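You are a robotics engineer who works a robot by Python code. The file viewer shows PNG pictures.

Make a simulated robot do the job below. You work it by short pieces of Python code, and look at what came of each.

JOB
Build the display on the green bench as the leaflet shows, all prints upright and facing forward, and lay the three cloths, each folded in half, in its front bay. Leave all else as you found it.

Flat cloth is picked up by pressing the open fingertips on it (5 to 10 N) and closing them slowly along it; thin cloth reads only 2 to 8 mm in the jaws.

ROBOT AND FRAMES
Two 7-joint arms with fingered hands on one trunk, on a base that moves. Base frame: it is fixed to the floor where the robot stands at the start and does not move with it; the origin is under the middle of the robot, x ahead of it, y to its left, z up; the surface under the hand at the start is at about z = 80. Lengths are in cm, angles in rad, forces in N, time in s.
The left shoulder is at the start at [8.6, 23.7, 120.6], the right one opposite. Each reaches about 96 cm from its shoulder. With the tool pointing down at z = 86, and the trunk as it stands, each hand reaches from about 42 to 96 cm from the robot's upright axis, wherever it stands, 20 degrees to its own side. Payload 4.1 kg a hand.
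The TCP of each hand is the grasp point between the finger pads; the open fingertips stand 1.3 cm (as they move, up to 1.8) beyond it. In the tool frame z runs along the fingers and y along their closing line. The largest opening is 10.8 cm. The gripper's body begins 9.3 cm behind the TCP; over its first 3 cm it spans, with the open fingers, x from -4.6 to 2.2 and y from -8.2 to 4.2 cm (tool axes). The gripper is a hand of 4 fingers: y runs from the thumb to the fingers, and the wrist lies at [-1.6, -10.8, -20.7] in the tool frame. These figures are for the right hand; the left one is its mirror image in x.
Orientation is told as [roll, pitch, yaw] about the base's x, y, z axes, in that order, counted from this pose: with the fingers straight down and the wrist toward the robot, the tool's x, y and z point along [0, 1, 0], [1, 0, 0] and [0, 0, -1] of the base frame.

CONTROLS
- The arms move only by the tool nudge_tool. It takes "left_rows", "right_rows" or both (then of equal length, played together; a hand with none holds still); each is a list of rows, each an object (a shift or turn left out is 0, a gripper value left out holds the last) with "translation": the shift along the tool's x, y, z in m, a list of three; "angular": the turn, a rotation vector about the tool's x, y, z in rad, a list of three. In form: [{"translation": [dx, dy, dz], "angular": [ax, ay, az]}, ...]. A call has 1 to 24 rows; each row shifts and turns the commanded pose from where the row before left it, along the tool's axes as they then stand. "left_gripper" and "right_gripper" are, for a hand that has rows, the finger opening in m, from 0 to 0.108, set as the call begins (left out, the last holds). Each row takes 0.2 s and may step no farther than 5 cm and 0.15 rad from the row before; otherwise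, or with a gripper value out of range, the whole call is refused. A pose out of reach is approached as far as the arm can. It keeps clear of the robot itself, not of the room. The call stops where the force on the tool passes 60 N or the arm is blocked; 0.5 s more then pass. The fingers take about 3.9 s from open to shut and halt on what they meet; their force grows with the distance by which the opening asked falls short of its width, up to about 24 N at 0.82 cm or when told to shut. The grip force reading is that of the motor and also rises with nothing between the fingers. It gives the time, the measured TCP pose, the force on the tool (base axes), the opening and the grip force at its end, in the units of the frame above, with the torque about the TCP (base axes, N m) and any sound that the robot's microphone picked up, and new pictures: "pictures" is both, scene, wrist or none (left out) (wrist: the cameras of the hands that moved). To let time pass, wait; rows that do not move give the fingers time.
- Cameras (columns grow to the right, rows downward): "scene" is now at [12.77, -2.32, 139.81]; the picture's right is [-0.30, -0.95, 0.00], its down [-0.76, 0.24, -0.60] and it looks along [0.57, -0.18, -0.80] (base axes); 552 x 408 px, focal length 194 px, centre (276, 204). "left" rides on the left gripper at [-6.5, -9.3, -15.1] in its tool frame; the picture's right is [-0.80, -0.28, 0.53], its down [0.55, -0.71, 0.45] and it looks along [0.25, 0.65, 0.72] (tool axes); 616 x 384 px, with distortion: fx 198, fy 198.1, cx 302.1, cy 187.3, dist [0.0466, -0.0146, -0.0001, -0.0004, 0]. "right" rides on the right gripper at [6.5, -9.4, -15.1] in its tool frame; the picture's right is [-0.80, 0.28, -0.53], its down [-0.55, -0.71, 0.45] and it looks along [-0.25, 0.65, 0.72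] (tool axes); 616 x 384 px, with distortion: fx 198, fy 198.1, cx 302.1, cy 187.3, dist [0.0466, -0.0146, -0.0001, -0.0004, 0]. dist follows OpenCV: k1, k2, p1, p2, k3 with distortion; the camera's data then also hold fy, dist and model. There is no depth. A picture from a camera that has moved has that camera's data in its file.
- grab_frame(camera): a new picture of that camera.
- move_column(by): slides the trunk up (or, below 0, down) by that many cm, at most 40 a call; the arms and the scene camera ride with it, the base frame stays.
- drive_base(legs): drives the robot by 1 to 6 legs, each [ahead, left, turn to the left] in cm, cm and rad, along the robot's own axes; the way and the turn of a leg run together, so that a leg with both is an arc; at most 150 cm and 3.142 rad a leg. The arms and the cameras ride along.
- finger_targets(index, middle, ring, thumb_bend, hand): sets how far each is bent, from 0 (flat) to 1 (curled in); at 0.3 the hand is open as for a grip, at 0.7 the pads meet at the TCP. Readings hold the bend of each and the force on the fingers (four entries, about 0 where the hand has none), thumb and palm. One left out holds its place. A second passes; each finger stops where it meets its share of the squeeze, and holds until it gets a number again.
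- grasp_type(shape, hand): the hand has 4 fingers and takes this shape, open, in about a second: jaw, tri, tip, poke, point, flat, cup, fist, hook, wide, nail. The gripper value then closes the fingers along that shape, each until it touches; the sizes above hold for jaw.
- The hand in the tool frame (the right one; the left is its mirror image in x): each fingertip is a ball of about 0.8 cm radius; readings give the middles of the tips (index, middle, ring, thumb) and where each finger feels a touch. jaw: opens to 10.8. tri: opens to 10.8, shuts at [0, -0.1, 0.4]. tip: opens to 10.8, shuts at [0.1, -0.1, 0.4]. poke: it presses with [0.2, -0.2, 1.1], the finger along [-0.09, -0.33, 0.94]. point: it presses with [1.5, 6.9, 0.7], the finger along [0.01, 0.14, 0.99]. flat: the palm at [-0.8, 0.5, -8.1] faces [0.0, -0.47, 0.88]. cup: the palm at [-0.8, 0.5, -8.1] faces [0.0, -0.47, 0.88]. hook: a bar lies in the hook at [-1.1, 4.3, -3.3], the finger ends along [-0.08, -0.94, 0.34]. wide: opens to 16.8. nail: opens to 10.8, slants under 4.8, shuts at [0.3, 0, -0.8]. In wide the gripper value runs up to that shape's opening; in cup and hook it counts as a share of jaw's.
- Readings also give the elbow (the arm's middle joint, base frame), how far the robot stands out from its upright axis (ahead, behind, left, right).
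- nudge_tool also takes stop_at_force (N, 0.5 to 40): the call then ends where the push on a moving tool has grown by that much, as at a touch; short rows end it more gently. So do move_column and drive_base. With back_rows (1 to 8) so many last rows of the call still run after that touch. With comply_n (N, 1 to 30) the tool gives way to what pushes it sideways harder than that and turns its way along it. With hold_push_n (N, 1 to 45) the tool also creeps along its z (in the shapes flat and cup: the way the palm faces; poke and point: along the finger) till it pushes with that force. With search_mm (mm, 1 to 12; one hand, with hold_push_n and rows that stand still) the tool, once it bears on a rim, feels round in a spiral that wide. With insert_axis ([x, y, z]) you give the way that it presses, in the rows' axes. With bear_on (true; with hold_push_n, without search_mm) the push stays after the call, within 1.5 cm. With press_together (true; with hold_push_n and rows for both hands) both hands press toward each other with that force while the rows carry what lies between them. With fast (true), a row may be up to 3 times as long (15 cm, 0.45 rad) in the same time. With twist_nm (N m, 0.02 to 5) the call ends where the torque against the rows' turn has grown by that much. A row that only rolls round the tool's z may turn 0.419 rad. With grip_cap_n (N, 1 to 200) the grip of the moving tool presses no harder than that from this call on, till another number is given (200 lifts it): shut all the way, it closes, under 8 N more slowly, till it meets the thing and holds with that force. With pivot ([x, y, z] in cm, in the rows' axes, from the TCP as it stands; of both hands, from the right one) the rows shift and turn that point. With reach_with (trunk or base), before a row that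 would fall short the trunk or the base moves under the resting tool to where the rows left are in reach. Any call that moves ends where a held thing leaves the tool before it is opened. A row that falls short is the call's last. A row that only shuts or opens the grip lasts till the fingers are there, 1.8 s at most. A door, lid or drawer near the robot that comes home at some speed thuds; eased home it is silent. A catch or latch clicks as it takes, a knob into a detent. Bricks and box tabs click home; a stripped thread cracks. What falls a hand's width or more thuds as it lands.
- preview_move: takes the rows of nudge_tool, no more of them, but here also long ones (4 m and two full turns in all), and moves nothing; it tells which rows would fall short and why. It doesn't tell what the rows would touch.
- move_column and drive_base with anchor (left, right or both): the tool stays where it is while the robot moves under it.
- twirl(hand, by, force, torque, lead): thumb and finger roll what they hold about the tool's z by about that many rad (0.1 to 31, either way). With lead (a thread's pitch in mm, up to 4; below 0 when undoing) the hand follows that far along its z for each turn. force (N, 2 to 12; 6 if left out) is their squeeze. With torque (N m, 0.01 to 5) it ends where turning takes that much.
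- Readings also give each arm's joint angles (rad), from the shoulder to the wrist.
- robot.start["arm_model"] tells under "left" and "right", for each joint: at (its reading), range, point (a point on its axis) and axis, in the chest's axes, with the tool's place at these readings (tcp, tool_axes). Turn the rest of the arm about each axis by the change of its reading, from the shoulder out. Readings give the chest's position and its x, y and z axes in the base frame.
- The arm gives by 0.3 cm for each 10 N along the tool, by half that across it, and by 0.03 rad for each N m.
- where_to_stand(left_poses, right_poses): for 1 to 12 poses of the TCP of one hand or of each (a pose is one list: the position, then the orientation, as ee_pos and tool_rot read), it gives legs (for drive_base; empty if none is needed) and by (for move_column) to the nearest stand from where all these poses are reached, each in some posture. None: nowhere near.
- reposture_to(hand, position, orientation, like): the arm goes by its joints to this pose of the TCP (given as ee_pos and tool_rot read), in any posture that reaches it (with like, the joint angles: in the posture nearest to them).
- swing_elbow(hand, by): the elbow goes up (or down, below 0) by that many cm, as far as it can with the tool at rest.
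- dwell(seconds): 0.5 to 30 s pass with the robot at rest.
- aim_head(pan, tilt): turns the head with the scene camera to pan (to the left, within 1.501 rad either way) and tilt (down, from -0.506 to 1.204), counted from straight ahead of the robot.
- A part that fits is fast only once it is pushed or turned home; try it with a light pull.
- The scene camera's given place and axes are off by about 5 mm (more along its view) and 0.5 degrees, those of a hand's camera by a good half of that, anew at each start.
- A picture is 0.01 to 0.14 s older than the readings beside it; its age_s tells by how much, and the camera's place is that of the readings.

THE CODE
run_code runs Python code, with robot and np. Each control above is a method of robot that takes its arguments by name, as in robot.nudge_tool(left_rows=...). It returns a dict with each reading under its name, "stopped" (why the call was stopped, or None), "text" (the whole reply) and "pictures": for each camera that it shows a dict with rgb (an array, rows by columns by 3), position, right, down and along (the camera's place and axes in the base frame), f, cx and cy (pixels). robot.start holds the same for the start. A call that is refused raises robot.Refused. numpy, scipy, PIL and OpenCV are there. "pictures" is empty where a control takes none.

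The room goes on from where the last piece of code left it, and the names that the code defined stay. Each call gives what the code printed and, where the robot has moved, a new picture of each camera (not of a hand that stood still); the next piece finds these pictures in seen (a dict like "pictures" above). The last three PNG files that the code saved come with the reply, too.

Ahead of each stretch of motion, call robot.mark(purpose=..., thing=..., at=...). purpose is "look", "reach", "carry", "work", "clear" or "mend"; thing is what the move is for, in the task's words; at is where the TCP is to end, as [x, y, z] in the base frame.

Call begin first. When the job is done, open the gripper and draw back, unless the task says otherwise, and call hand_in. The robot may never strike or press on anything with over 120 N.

Request:
begin()

```text
The code runs in /workdir/runs/start0.
time: 0.0
left_ee_pos: [60.81, 29.14, 107.23]
left_tool_rot: [0.0, 0.002, 0.0]
left_wrist_force: [0.0, 0.0, 0.0]
left_moment: [0.0, 0.0, 0.0]
left_width: 10.77
left_grip_force: 0.0
left_shape: jaw
left_bend: [0.3, 0.3, 0.3, 0.3]
left_finger forces: [0.0, 0.0, 0.0, 0.0, 0.0, 0.0]
left_fingertips: [[-0.89, 6.12, 0.39], [0.98, 6.05, 0.46], [2.77, 6.23, 0.03], [0.72, -6.16, 0.16]]
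left_joint angles: [0.819, 1.133, -0.506, 2.244, 0.983, -1.635, 1.04]
left_elbow: [30.1, 54.6, 113.0]
right_ee_pos: [51.0, -23.55, 103.42]
right_tool_rot: [0.0, 0.002, 0.0]
right_wrist_force: [0.0, 0.0, 0.0]
right_moment: [0.0, 0.0, 0.0]
right_width: 10.8
right_grip_force: 0.1
right_shape: jaw
right_bend: [0.3, 0.3, 0.3, 0.3]
right_finger forces: [0.0, 0.0, 0.0, 0.0, 0.0, 0.0]
right_fingertips: [[0.97, 6.05, 0.38], [-1.03, 6.25, 0.34], [-2.74, 6.21, -0.01], [-0.7, -6.17, 0.24]]
right_joint angles: [0.908, 1.237, -0.552, 2.255, -2.051, 1.588, -2.068]
right_elbow: [29.3, -56.0, 117.5]
trunk travel left (down, up): [-70.6, 23.4]
robot x, y, heading: [0.05, -0.09, -0.005]
stands out: [69.0, 29.0, 62.0, 64.0]
chest position: [0.44, 0.0, 119.9]
chest axes: [[1.0, 0.0, -0.0037], [0.0, 1.0, 0.0], [0.0037, 0.0, 1.0]]
head pan, tilt: [-0.311, 0.927]
at 0 s; pictures: scene, right, left
```

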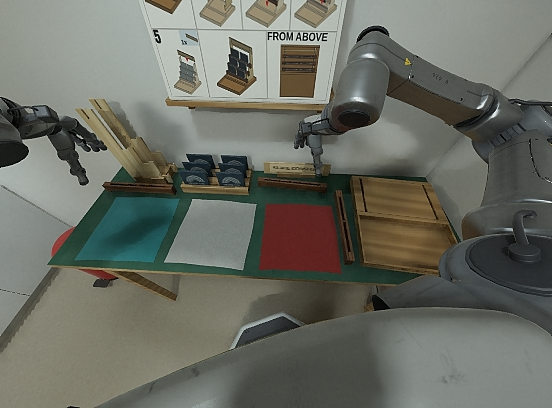

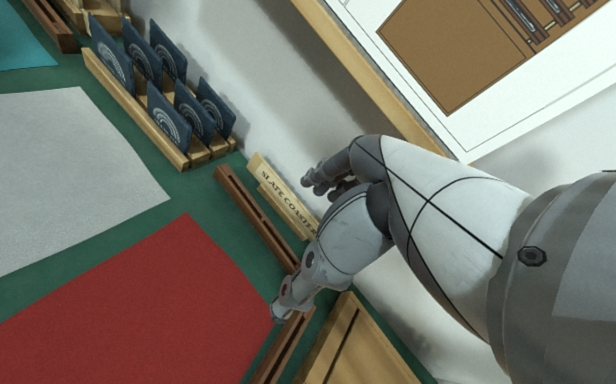

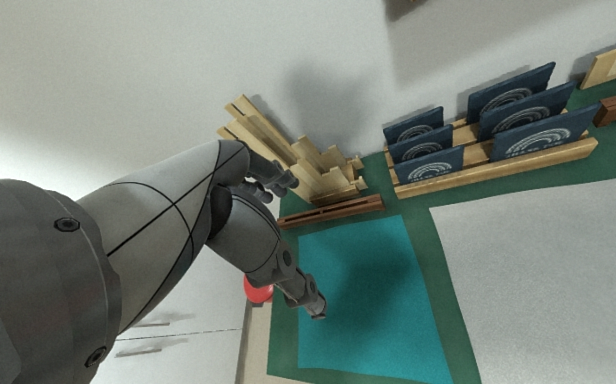

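```python
from PIL import Image
import cv2, os
print(robot.start.keys())
print(robot.start['arm_model'])
for k,p in robot.start['pictures'].items():
    print(k,{a:b for a,b in p.items() if a!='rgb'})
def save(rgb,name,s=2,box=None):
    im=Image.fromarray(np.asarray(rgb).astype(np.uint8))
    if box: im=im.crop(box)
    im=im.resize((int(im.width*s),int(im.height*s)),Image.LANCZOS)
    im.save(name)
save(robot.start['pictures']['scene']['rgb'],'a.png',3)
print(os.getcwd(),os.listdir('.'))
```

```text
dict_keys(['stopped', 'text', 'time', 'left_ee_pos', 'left_tool_rot', 'left_wrist_force', 'left_moment', 'left_width', 'left_grip_force', 'left_shape', 'left_bend', 'left_finger forces', 'left_fingertips', 'left_joint angles', 'left_elbow', 'right_ee_pos', 'right_tool_rot', 'right_wrist_force', 'right_moment', 'right_width', 'right_grip_force', 'right_shape', 'right_bend', 'right_finger forces', 'right_fingertips', 'right_joint angles', 'right_elbow', 'trunk travel left (down, up)', 'robot x, y, heading', 'stands out', 'chest position', 'chest axes', 'head pan, tilt', 'pictures', 'arm_model'])
{'left': {'at': [0.81873, 1.13202, -0.50684, 2.24449, 0.98192, -1.63502, 1.04022], 'range': [[-1.15192, 2.96706], [-0.40143, 2.56563], [-2.56563, 2.56563], [0.03491, 2.51327], [-2.86234, 2.86234], [-2.00713, 2.00713], [-3.00197, 3.00197]], 'point': [[6.56, 16.56, 0.05], [8.15, 23.72, 0.72], [13.8, 33.39, -1.8], [29.71, 54.62, -6.78], [36.45, 46.76, -2.99], [49.08, 30.75, 8.44], [52.42, 30.75, 4.07]], 'axis': [[0.0011, -0.9553, -0.2955], [0.6806, -0.2158, 0.7002], [-0.4925, -0.8422, 0.2191], [0.1439, -0.3271, -0.934], [-0.3634, 0.8604, -0.3574], [-0.6855, -0.5067, -0.5228], [-0.6063, -0.0004, 0.7953]], 'slides': [False, False, False, False, False, False, False], 'tcp': [60.02, 29.14,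 -12.2], 'tool_axes': [[-0.0009, 1.0, -0.0002], [1.0, 0.0009, 0.0056], [0.0056, -0.0002, -1.0]]}, 'right': {'at': [0.90705, 1.23814, -0.55222, 2.25549, -2.05094, 1.58773, -2.06874], 'range': [[-1.15192, 2.96706], [-0.40143, 2.56563], [-2.56563, 2.56563], [0.03491, 2.51327], [-2.86234, 2.86234], [-2.00713, 2.00713], [-3.00197, 3.00197]], 'point': [[6.56, -16.57, 0.05], [8.27, -23.68, 0.86], [13.63, -33.77, -0.38], [28.82, -55.98, -2.32], [35.56, -48.01, 1.22], [39.29, -25.18, 4.55], [42.63, -25.18, 0.18]], 'axis': [[-0.0011, -0.9553, 0.2955], [-0.6133, -0.2328, -0.7548], [0.4662, -0.8781, -0.108], [-0.2211, -0.2338, 0.9468], [0.3688, 0.8787, 0.3031], [-0.6986, 0.4771, -0.5332], [0.6069, 0.0003, -0.7948]], 'slides': [False, False, False, False, False, False, False], 'tcp': [50.24, -23.55, -16.08], 'tool_axes': [[-0.0006, 1.0, 0.0], [1.0, 0.0006, 0.0063], [0.0063, 0.0, -1.0]]}}
scene {'position': array([ 12.77,  -2.32, 139.81]), 'right': array([-0.305 , -0.9523,  0.0011]), 'down': array([-0.7633,  0.2438, -0.5982]), 'along': array([ 0.5695, -0.1833, -0.8013]), 'f': 193.9, 'cx': 276.0, 'cy': 204.0, 'age_s': 0.101}
right {'position': array([ 41.76, -16.95, 118.55]), 'right': array([ 0.2845, -0.7973,  0.5323]), 'down': array([-0.7051, -0.5502, -0.4474]), 'along': array([ 0.6495, -0.2481, -0.7187]), 'f': 198.0, 'cx': 302.1, 'cy': 187.3, 'fy': 198.1, 'dist': array([ 0.0466, -0.0146, -0.0001, -0.0004,  0.    ]), 'model': 'radial', 'age_s': 0.099}
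left {'position': array([ 51.49,  22.7 , 122.34]), 'right': array([-0.2821, -0.7984, -0.532 ]), 'down': array([-0.7072,  0.5478, -0.447 ]), 'along': array([ 0.6484,  0.2501, -0.7191]), 'f': 198.0, 'cx': 302.1, 'cy': 187.3, 'fy': 198.1, 'dist': array([ 0.0466, -0.0146, -0.0001, -0.0004,  0.    ]), 'model': 'radial', 'age_s': 0.11}
/workdir/runs/start0 ['now.json', '.link', '.new', 'a.png', '.mark', '.shown', 'printed.txt', 'pics']
at 0 s; pictures: a.png
```

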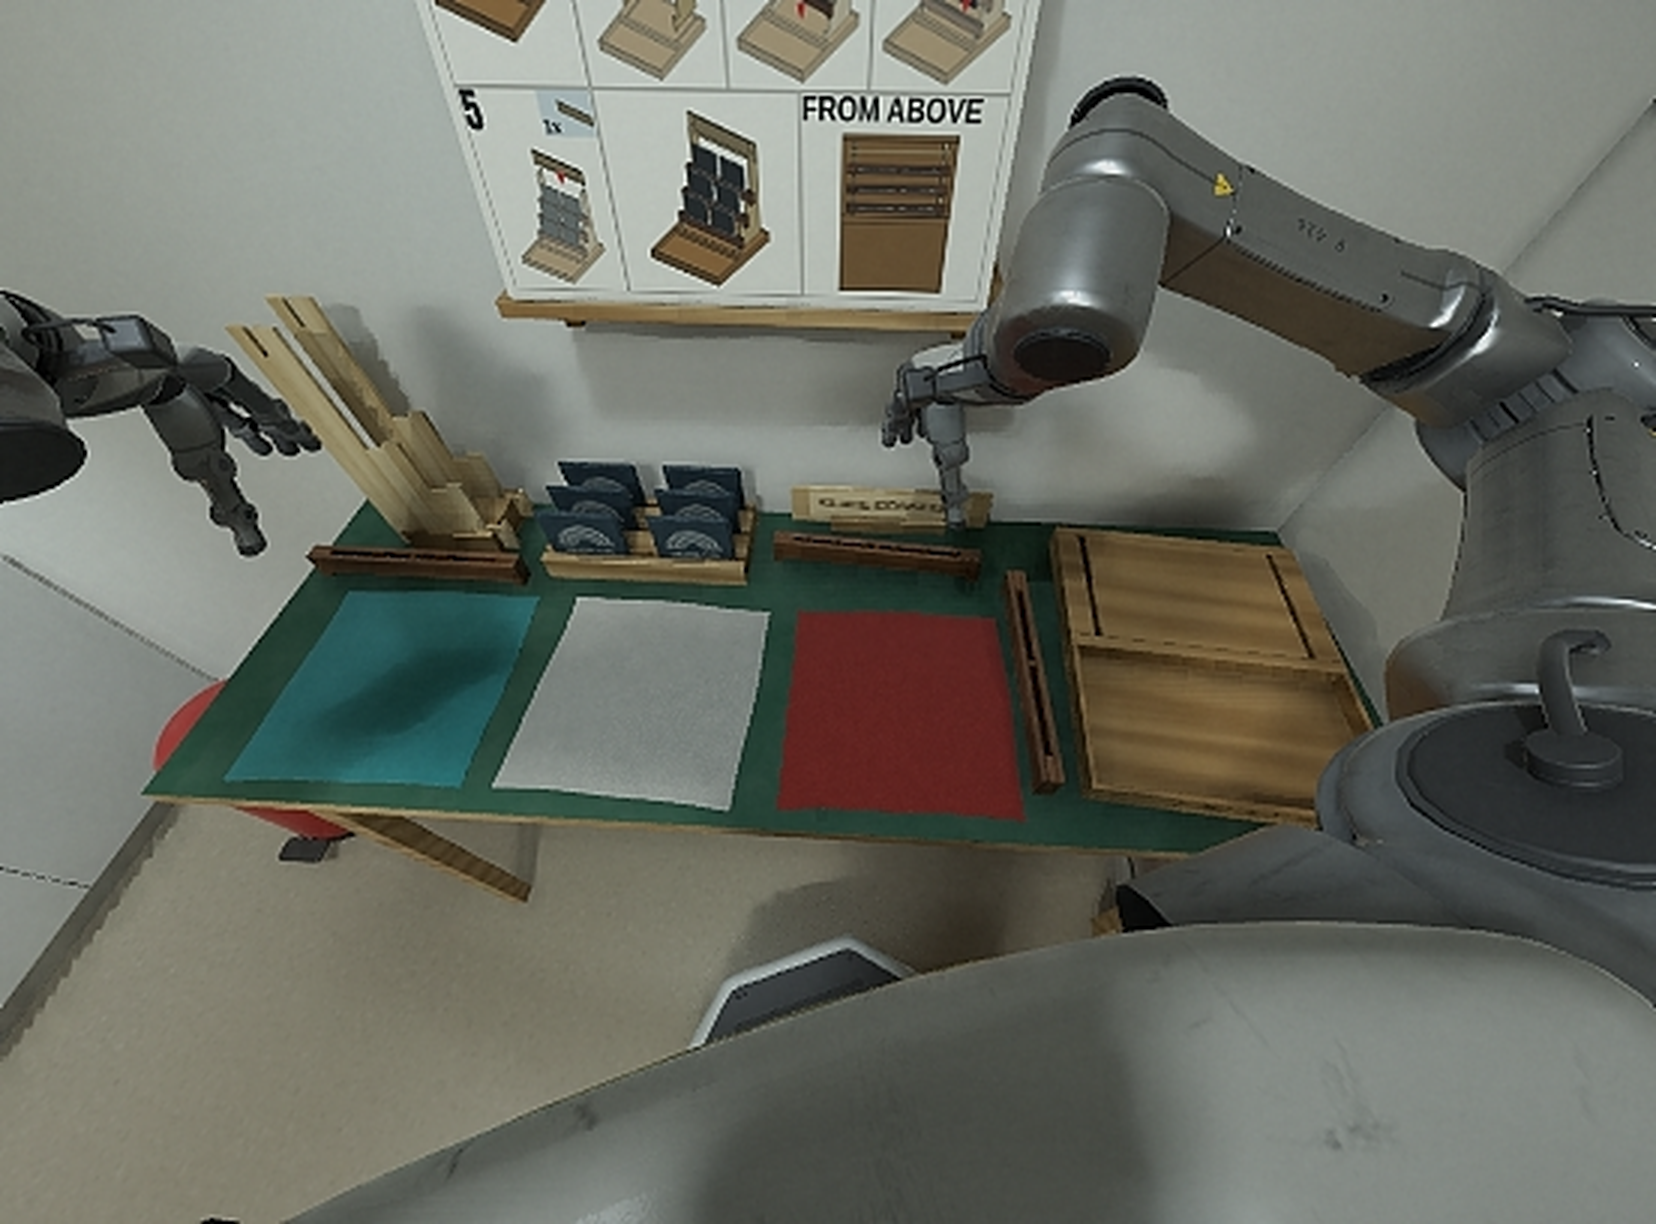

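```python
robot.mark(purpose="look", thing="leaflet", at=[51.0,-23.55,103.42])
r=robot.aim_head(pan=-0.2,tilt=0.15)
print(r['text'])
p=r['pictures']['scene']; L1=p
print({a:b for a,b in p.items() if a!='rgb'})
save(p['rgb'],'a.png',3)
```

```text
time: 1.5
left_ee_pos: [60.83, 29.17, 107.24]
left_tool_rot: [0.0, 0.003, 0.002]
left_wrist_force: [0.0, 0.2, 0.3]
left_moment: [-0.07, 0.0, -0.03]
left_width: 10.77
left_grip_force: 0.2
left_shape: jaw
left_bend: [0.3, 0.3, 0.3, 0.3]
left_finger forces: [0.0, 0.1, 0.0, 0.0, 0.0, 0.1]
left_fingertips: [[-0.89, 6.12, 0.39], [0.98, 6.05, 0.46], [2.77, 6.23, 0.03], [0.72, -6.16, 0.16]]
left_joint angles: [0.819, 1.133, -0.506, 2.243, 0.983, -1.635, 1.038]
left_elbow: [30.1, 54.6, 113.0]
right_ee_pos: [51.02, -23.52, 103.44]
right_tool_rot: [0.0, 0.002, 0.0]
right_wrist_force: [-0.1, -0.1, -0.2]
right_moment: [0.03, -0.05, 0.0]
right_width: 10.8
right_grip_force: 0.1
right_shape: jaw
right_bend: [0.3, 0.3, 0.3, 0.3]
right_finger forces: [0.0, 0.0, 0.0, 0.1, 0.0, 0.1]
right_fingertips: [[0.97, 6.05, 0.38], [-1.03, 6.25, 0.34], [-2.74, 6.21, -0.01], [-0.7, -6.17, 0.24]]
right_joint angles: [0.909, 1.237, -0.553, 2.255, -2.051, 1.588, -2.068]
right_elbow: [29.3, -55.9, 117.5]
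trunk travel left (down, up): [-70.6, 23.4]
robot x, y, heading: [0.05, -0.09, -0.005]
stands out: [69.0, 29.0, 62.0, 64.0]
chest position: [0.44, 0.0, 119.9]
chest axes: [[1.0, 0.0, -0.0037], [0.0, 1.0, 0.0], [0.0037, 0.0, 1.0]]
head pan, tilt: [-0.201, 0.15]
{'position': array([ 14.97,  -1.92, 146.85]), 'right': array([-1.993e-01, -9.799e-01,  8.000e-04]), 'down': array([-0.1498,  0.0297, -0.9883]), 'along': array([ 0.9684, -0.197 , -0.1527]), 'f': 193.9, 'cx': 276.0, 'cy': 204.0, 'age_s': 0.086}
at 2 s; pictures: scene, a.png
```

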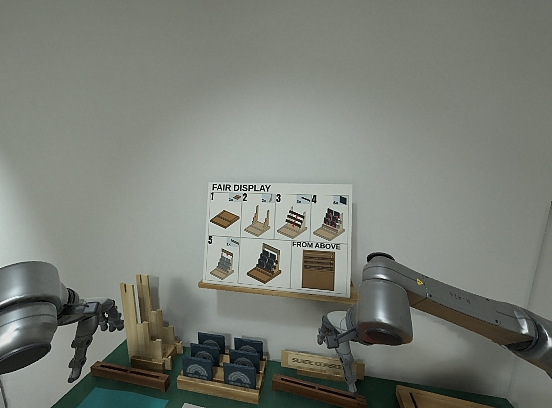

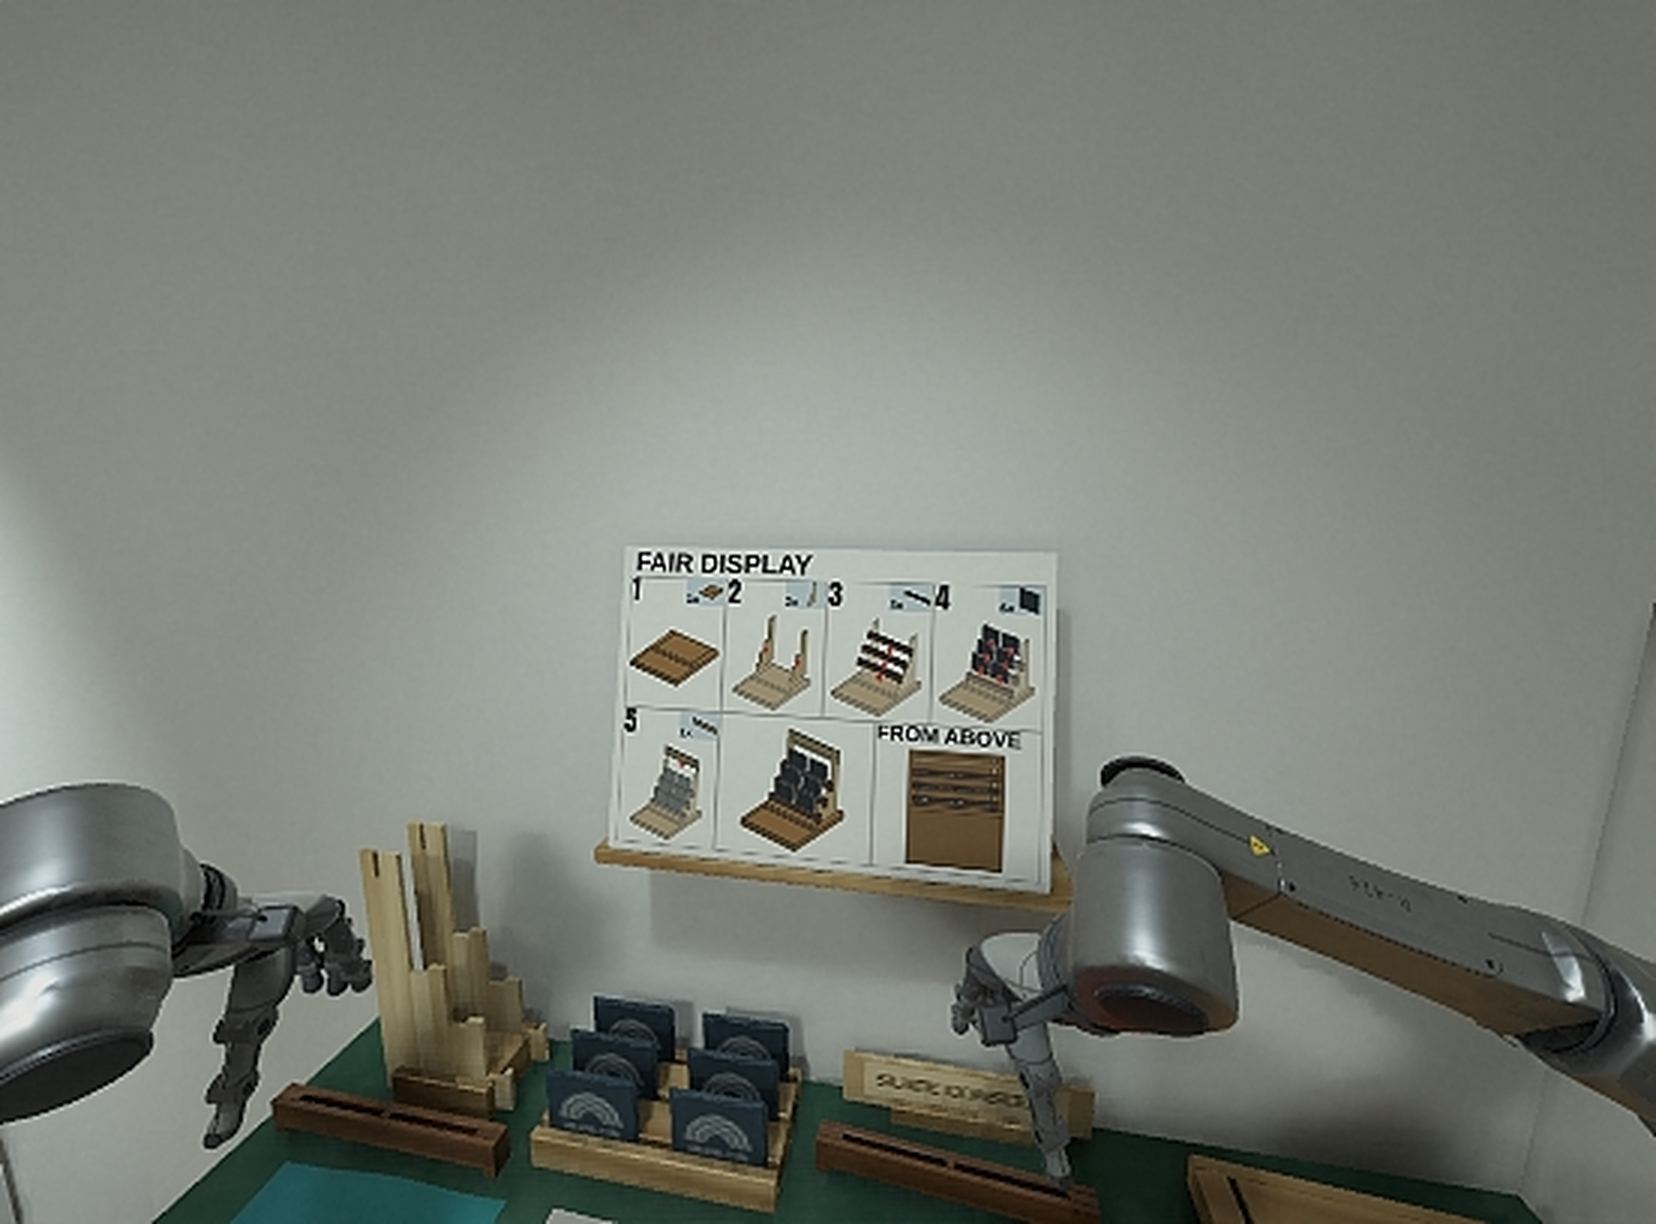

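```python
def grab(cam,n=4):
    ps=[]
    for i in range(n):
        r=robot.grab_frame(camera=cam)
        ps.append(r['pictures'][cam])
    p=dict(ps[-1]); p['rgb']=np.mean([q['rgb'].astype(float) for q in ps],0)
    return p
L1=grab('scene',4)
save(L1['rgb'],'a.png',10,(195,178,360,305))
S0=robot.start['pictures']['scene']
save(S0['rgb'],'b.png',7,(130,0,360,115))
print(os.listdir('pics'))
```

```text
['001_scene.png', '001_right.png', '000_scene.png', '000_left.json', '003_right.png', '006_scene.png', '001_right.json', '000_left.png', '003_left.json', '002_scene.png', '007_scene.png', '000_scene.json', '005_scene.png', '005_scene.json', '003_scene.json', '003_scene.png', '000_right.png', '001_left.png', '006_scene.json', '001_left.json', '007_scene.json', '004_scene.json', '002_scene.json', '004_scene.png', '003_right.json', '003_left.png', '001_scene.json', '000_right.json']
at 2 s; pictures: a.png, b.png
```

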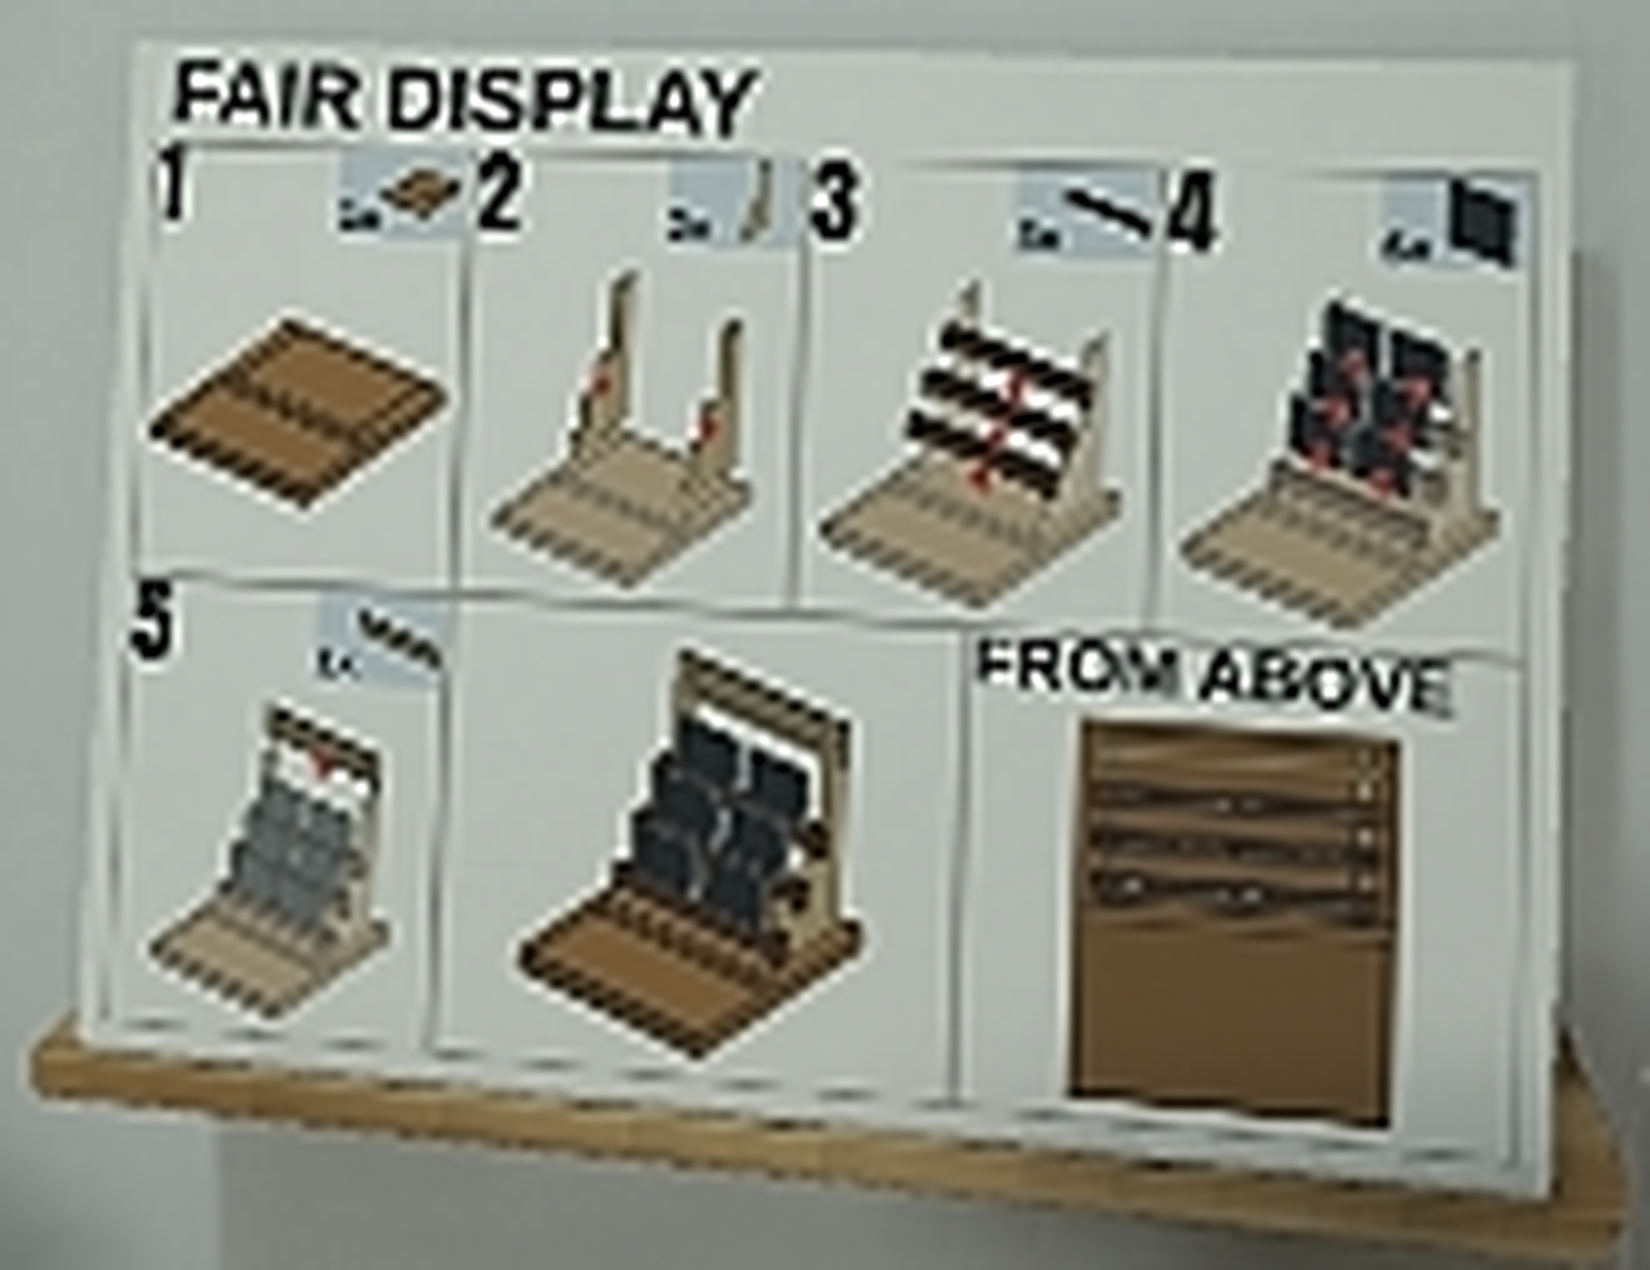

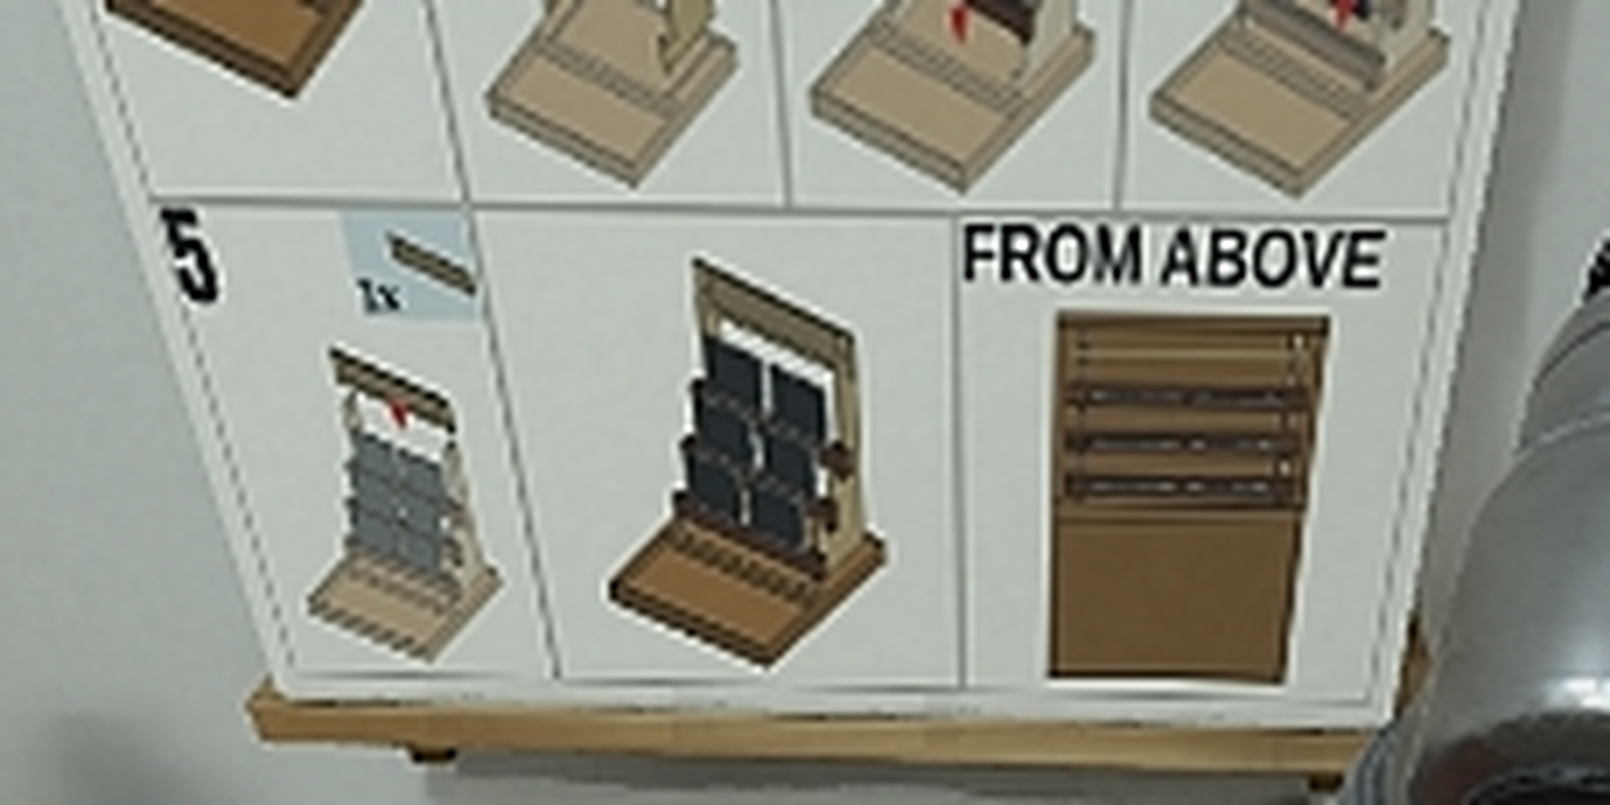

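```python
R0=grab('right',4); Lh0=grab('left',4)
save(R0['rgb'],'a.png',3)
save(Lh0['rgb'],'b.png',3)
save(S0['rgb'],'c.png',7,(325,160,480,290))
from scipy.spatial.transform import Rotation as Rot
def ray(p,u,v):
    if 'dist' in p:
        K=np.array([[p['f'],0,p['cx']],[0,p['fy'],p['cy']],[0,0,1]])
        x,y=cv2.undistortPointsIter(np.array([[[u,v]]],float),K,np.array(p['dist']),None,None,(3,100,1e-9))[0,0]
    else:
        x,y=(u-p['cx'])/p['f'],(v-p['cy'])/p['f']
    d=p['along']+x*p['right']+y*p['down']
    return d/np.linalg.norm(d)
def onz(p,u,v,z):
    d=ray(p,u,v); return p['position']+d*(z-p['position'][2])/d[2]
def proj(p,X):
    X=np.asarray(X,float); d=X-p['position']
    z=d@p['along']; x=d@p['right']/z; y=d@p['down']/z
    if 'dist' in p:
        k1,k2,p1,p2,k3=p['dist']; r2=x*x+y*y; s=1+k1*r2+k2*r2*r2
        x,y=x*s+2*p1*x*y+p2*(r2+2*x*x), y*s+p1*(r2+2*y*y)+2*p2*x*y
        return np.stack([p['cx']+p['f']*x,p['cy']+p['fy']*y],-1)
    return np.stack([p['cx']+p['f']*x,p['cy']+p['f']*y],-1)
def tri(obs):
    A=np.zeros((3,3));b=np.zeros(3)
    for p,u,v in obs:
        d=ray(p,u,v);M=np.eye(3)-np.outer(d,d);A+=M;b+=M@p['position']
    X=np.linalg.solve(A,b)
    return X,[np.round(proj(p,X)-[u,v],1) for p,u,v in obs]
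np.set_printoptions(precision=2,suppress=True,linewidth=150)
for n,(u,v) in dict(tblFL=(143,795),tblBL=(367,502),tblBR=(1275,532),tealFL=(226,779),tealFR=(463,787),tealBR=(539,597),tealBL=(349,591),wFL=(492,786),wFR=(727,810),wBR=(770,612),wBL=(576,597),rFL=(778,808),rFR=(1026,820),rBR=(995,619),rBL=(799,611),baseFL=(1085,798),baseBL=(1050,550)).items():
    print(n,onz(S0,u/3,v/3,80))
```

```text
tblFL [54.33 58.94 80.  ]
tblBL [95.71 43.28 80.  ]
tblBR [ 49.42 -81.32  80.  ]
tealFL [53.66 51.23 80.  ]
tealFR [45.13 27.38 80.  ]
tealBR [69.1  19.24 80.  ]
tealBL [77.76 43.04 80.  ]
wFL [44.32 24.49 80.  ]
wFR [34.35  1.55 80.  ]
wBR [57.54 -8.91 80.  ]
wBL [67.63 14.64 80.  ]
rFL [32.96 -3.47 80.  ]
rFR [ 24.13 -27.09  80.  ]
rBR [ 47.76 -35.9   80.  ]
rBL [ 56.56 -12.5   80.  ]
baseFL [ 24.27 -34.04  80.  ]
baseBL [ 56.14 -48.79  80.  ]
at 2 s; pictures: a.png, b.png, c.png
```

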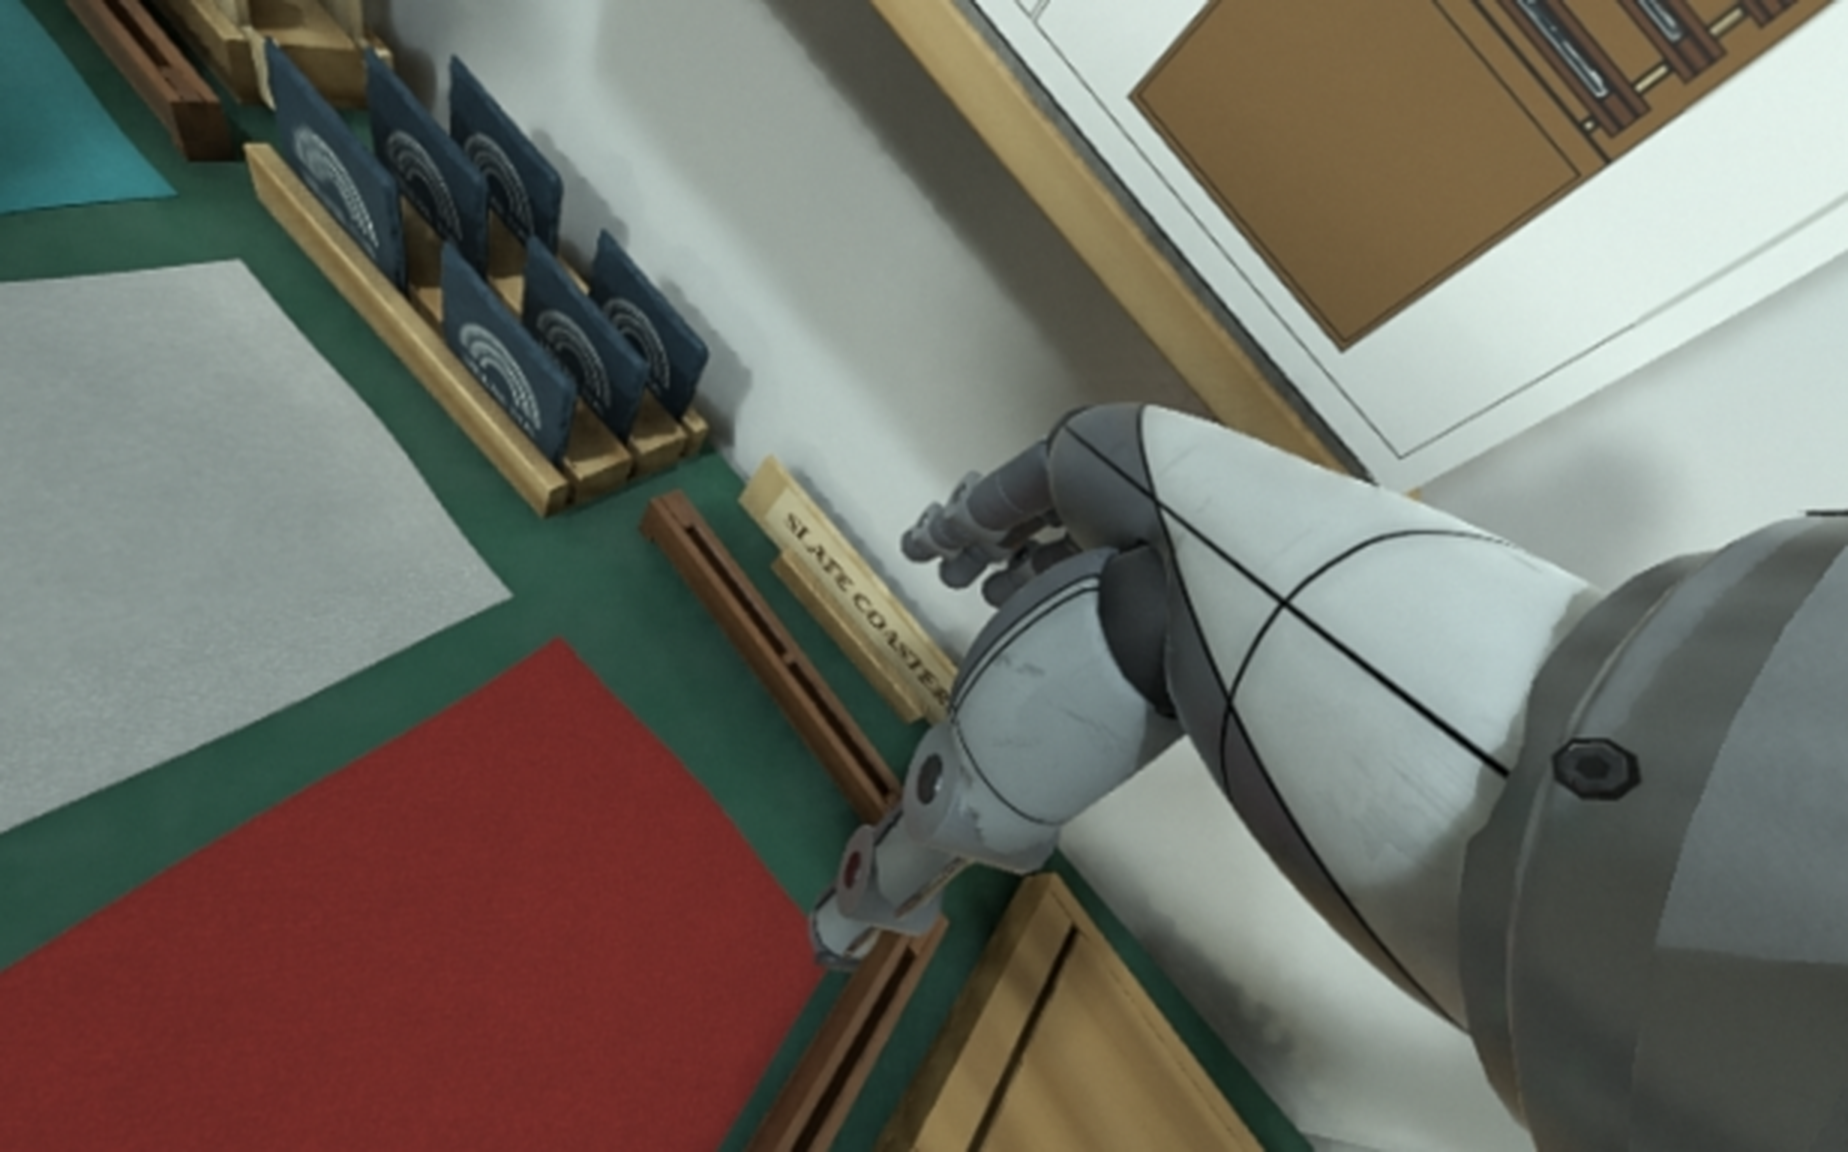

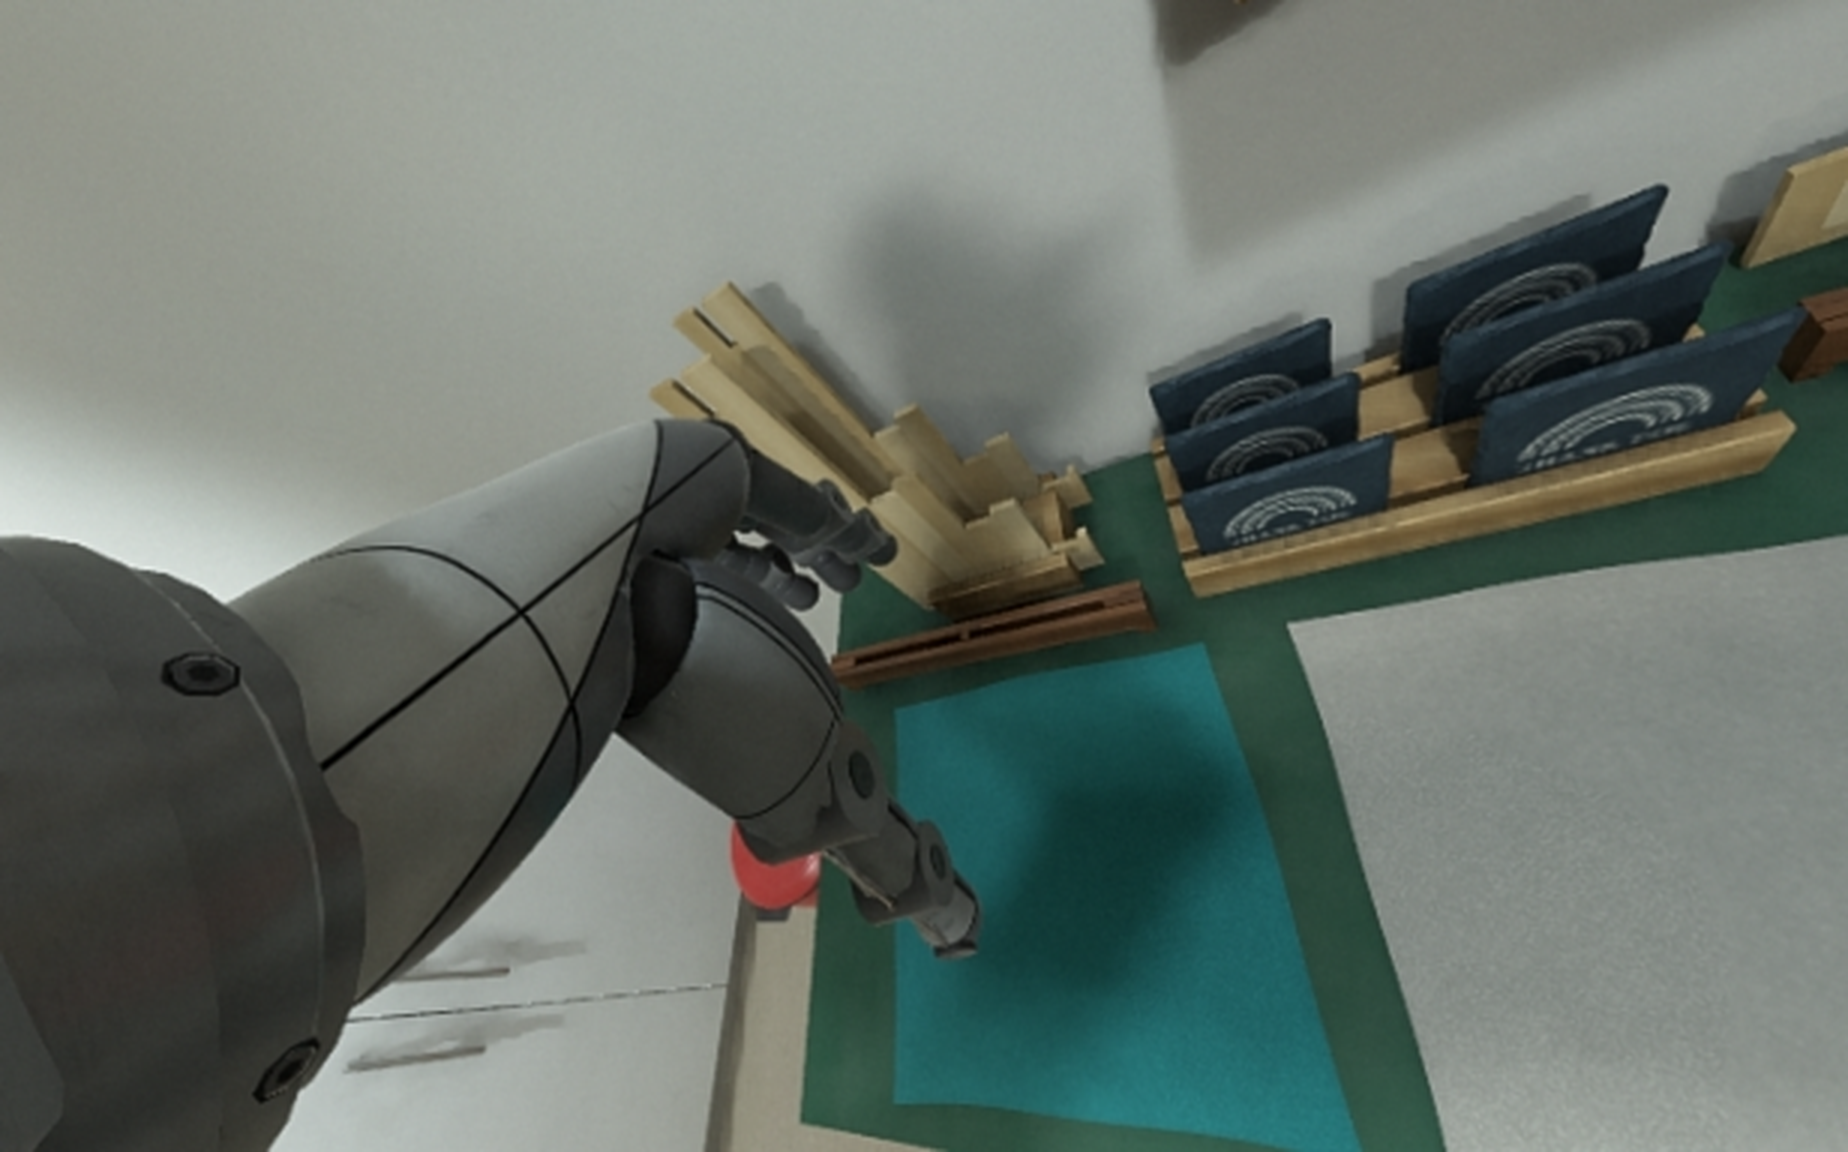

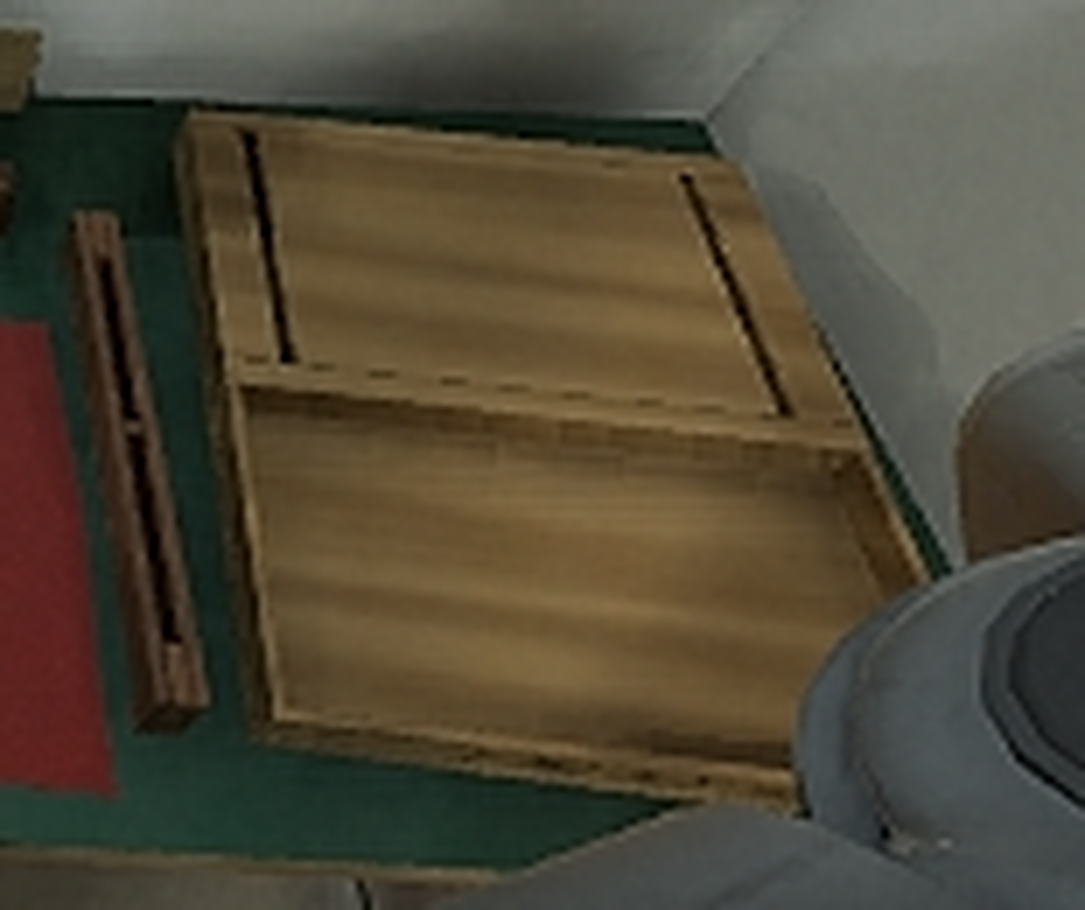

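```python
print(tri([(S0,770/3-.33,612/3-.33),(R0,513/3-.33,597/3-.33)]))
print(tri([(S0,576/3-.33,597/3-.33),(R0,241/3-.33,260/3-.33),(Lh0,1288/3-.33,623/3-.33)]))
print(tri([(S0,539/3-.33,597/3-.33),(R0,176/3-.33,194/3-.33),(Lh0,1204/3-.33,644/3-.33)]))
print(tri([(S0,799/3-.33,611/3-.33),(R0,559/3-.33,637/3-.33)]))
print(tri([(S0,226/3-.33,779/3-.33),(Lh0,894/3-.33,1103/3-.33)]))
print(tri([(S0,143/3-.33,795/3-.33),(Lh0,800/3-.33,1122/3-.33)]))
A0=-0.357
def Rz(a): return np.array([[np.cos(a),-np.sin(a),0],[np.sin(a),np.cos(a),0],[0,0,1]])
RB=Rz(A0)
def B(X): return np.asarray(X,float)@RB   # world->bench
def W(X): return np.asarray(X,float)@RB.T # bench->world
from PIL import ImageDraw
def ortho(p,axis,val,r1,r2,s=10,name=None,grid=5,interp=cv2.INTER_CUBIC):
    # axis 'z': r1=u range (up), r2=v range (left). axis 'u': r1=z range, r2=v range. axis 'v': r1=z range, r2=u range (right = +u)
    a=np.arange(r1[1],r1[0],-1/s)-.5/s; 
    b=np.arange(r2[1],r2[0],-1/s)-.5/s if axis!='v' else np.arange(r2[0],r2[1],1/s)+.5/s
    Bb,Aa=np.meshgrid(b,a); C=np.full_like(Aa,val)
    P={'z':np.stack([Aa,Bb,C],-1),'u':np.stack([C,Bb,Aa],-1),'v':np.stack([Bb,C,Aa],-1)}[axis]
    uv=proj(p,W(P)).astype(np.float32)
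    im=cv2.remap(np.asarray(p['rgb'],np.float32),uv[...,0],uv[...,1],interp)
    im[((W(P)-p['position'])@p['along'])<0]=0
    im=Image.fromarray(np.clip(im,0,255).astype(np.uint8))
    if grid:
        d=ImageDraw.Draw(im,'RGBA')
        for g in np.arange(np.ceil(r1[0]/grid)*grid,r1[1],grid):
            y=(r1[1]-g)*s; d.line([(0,y),(im.width,y)],fill=(255,255,0,70)); d.text((2,y),f'{g:g}',fill=(255,255,0,255))
        for g in np.arange(np.ceil(r2[0]/grid)*grid,r2[1],grid):
            x=(r2[1]-g)*s if axis!='v' else (g-r2[0])*s; d.line([(x,0),(x,im.height)],fill=(255,255,0,70)); d.text((x+2,2),f'{g:g}',fill=(255,255,0,255))
    if name: im.save(name)
    return im
ortho(S0,'z',80,(25,85),(-70,80),12,'a.png');
ortho(R0,'z',80,(25,85),(-70,80),12,'b.png');
ortho(Lh0,'z',80,(25,85),(-70,80),12,'c.png');
```

```text
(array([56.11, -8.72, 81.97]), [array([0.4, 0.2]), array([-0.2, -0.9])])
(array([66.87, 14.83, 80.24]), [array([-0.3,  1.5]), array([ 1.7, -2.2]), array([ 1.2, -1.1])])
(array([68.23, 19.52, 80.34]), [array([-0.7,  1.6]), array([ 2.1, -1.9]), array([ 1.5, -1.3])])
(array([ 55.16, -12.05,  82.17]), [array([-0., -0.]), array([-0. ,  0.1])])
(array([52.61, 50.07, 81.8 ]), [array([-1.2,  0.2]), array([ 1.2, -1. ])])
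(array([53.54, 57.81, 81.41]), [array([-0.6,  0.1]), array([ 0.6, -0.5])])
at 2 s; pictures: a.png, b.png, c.png
```

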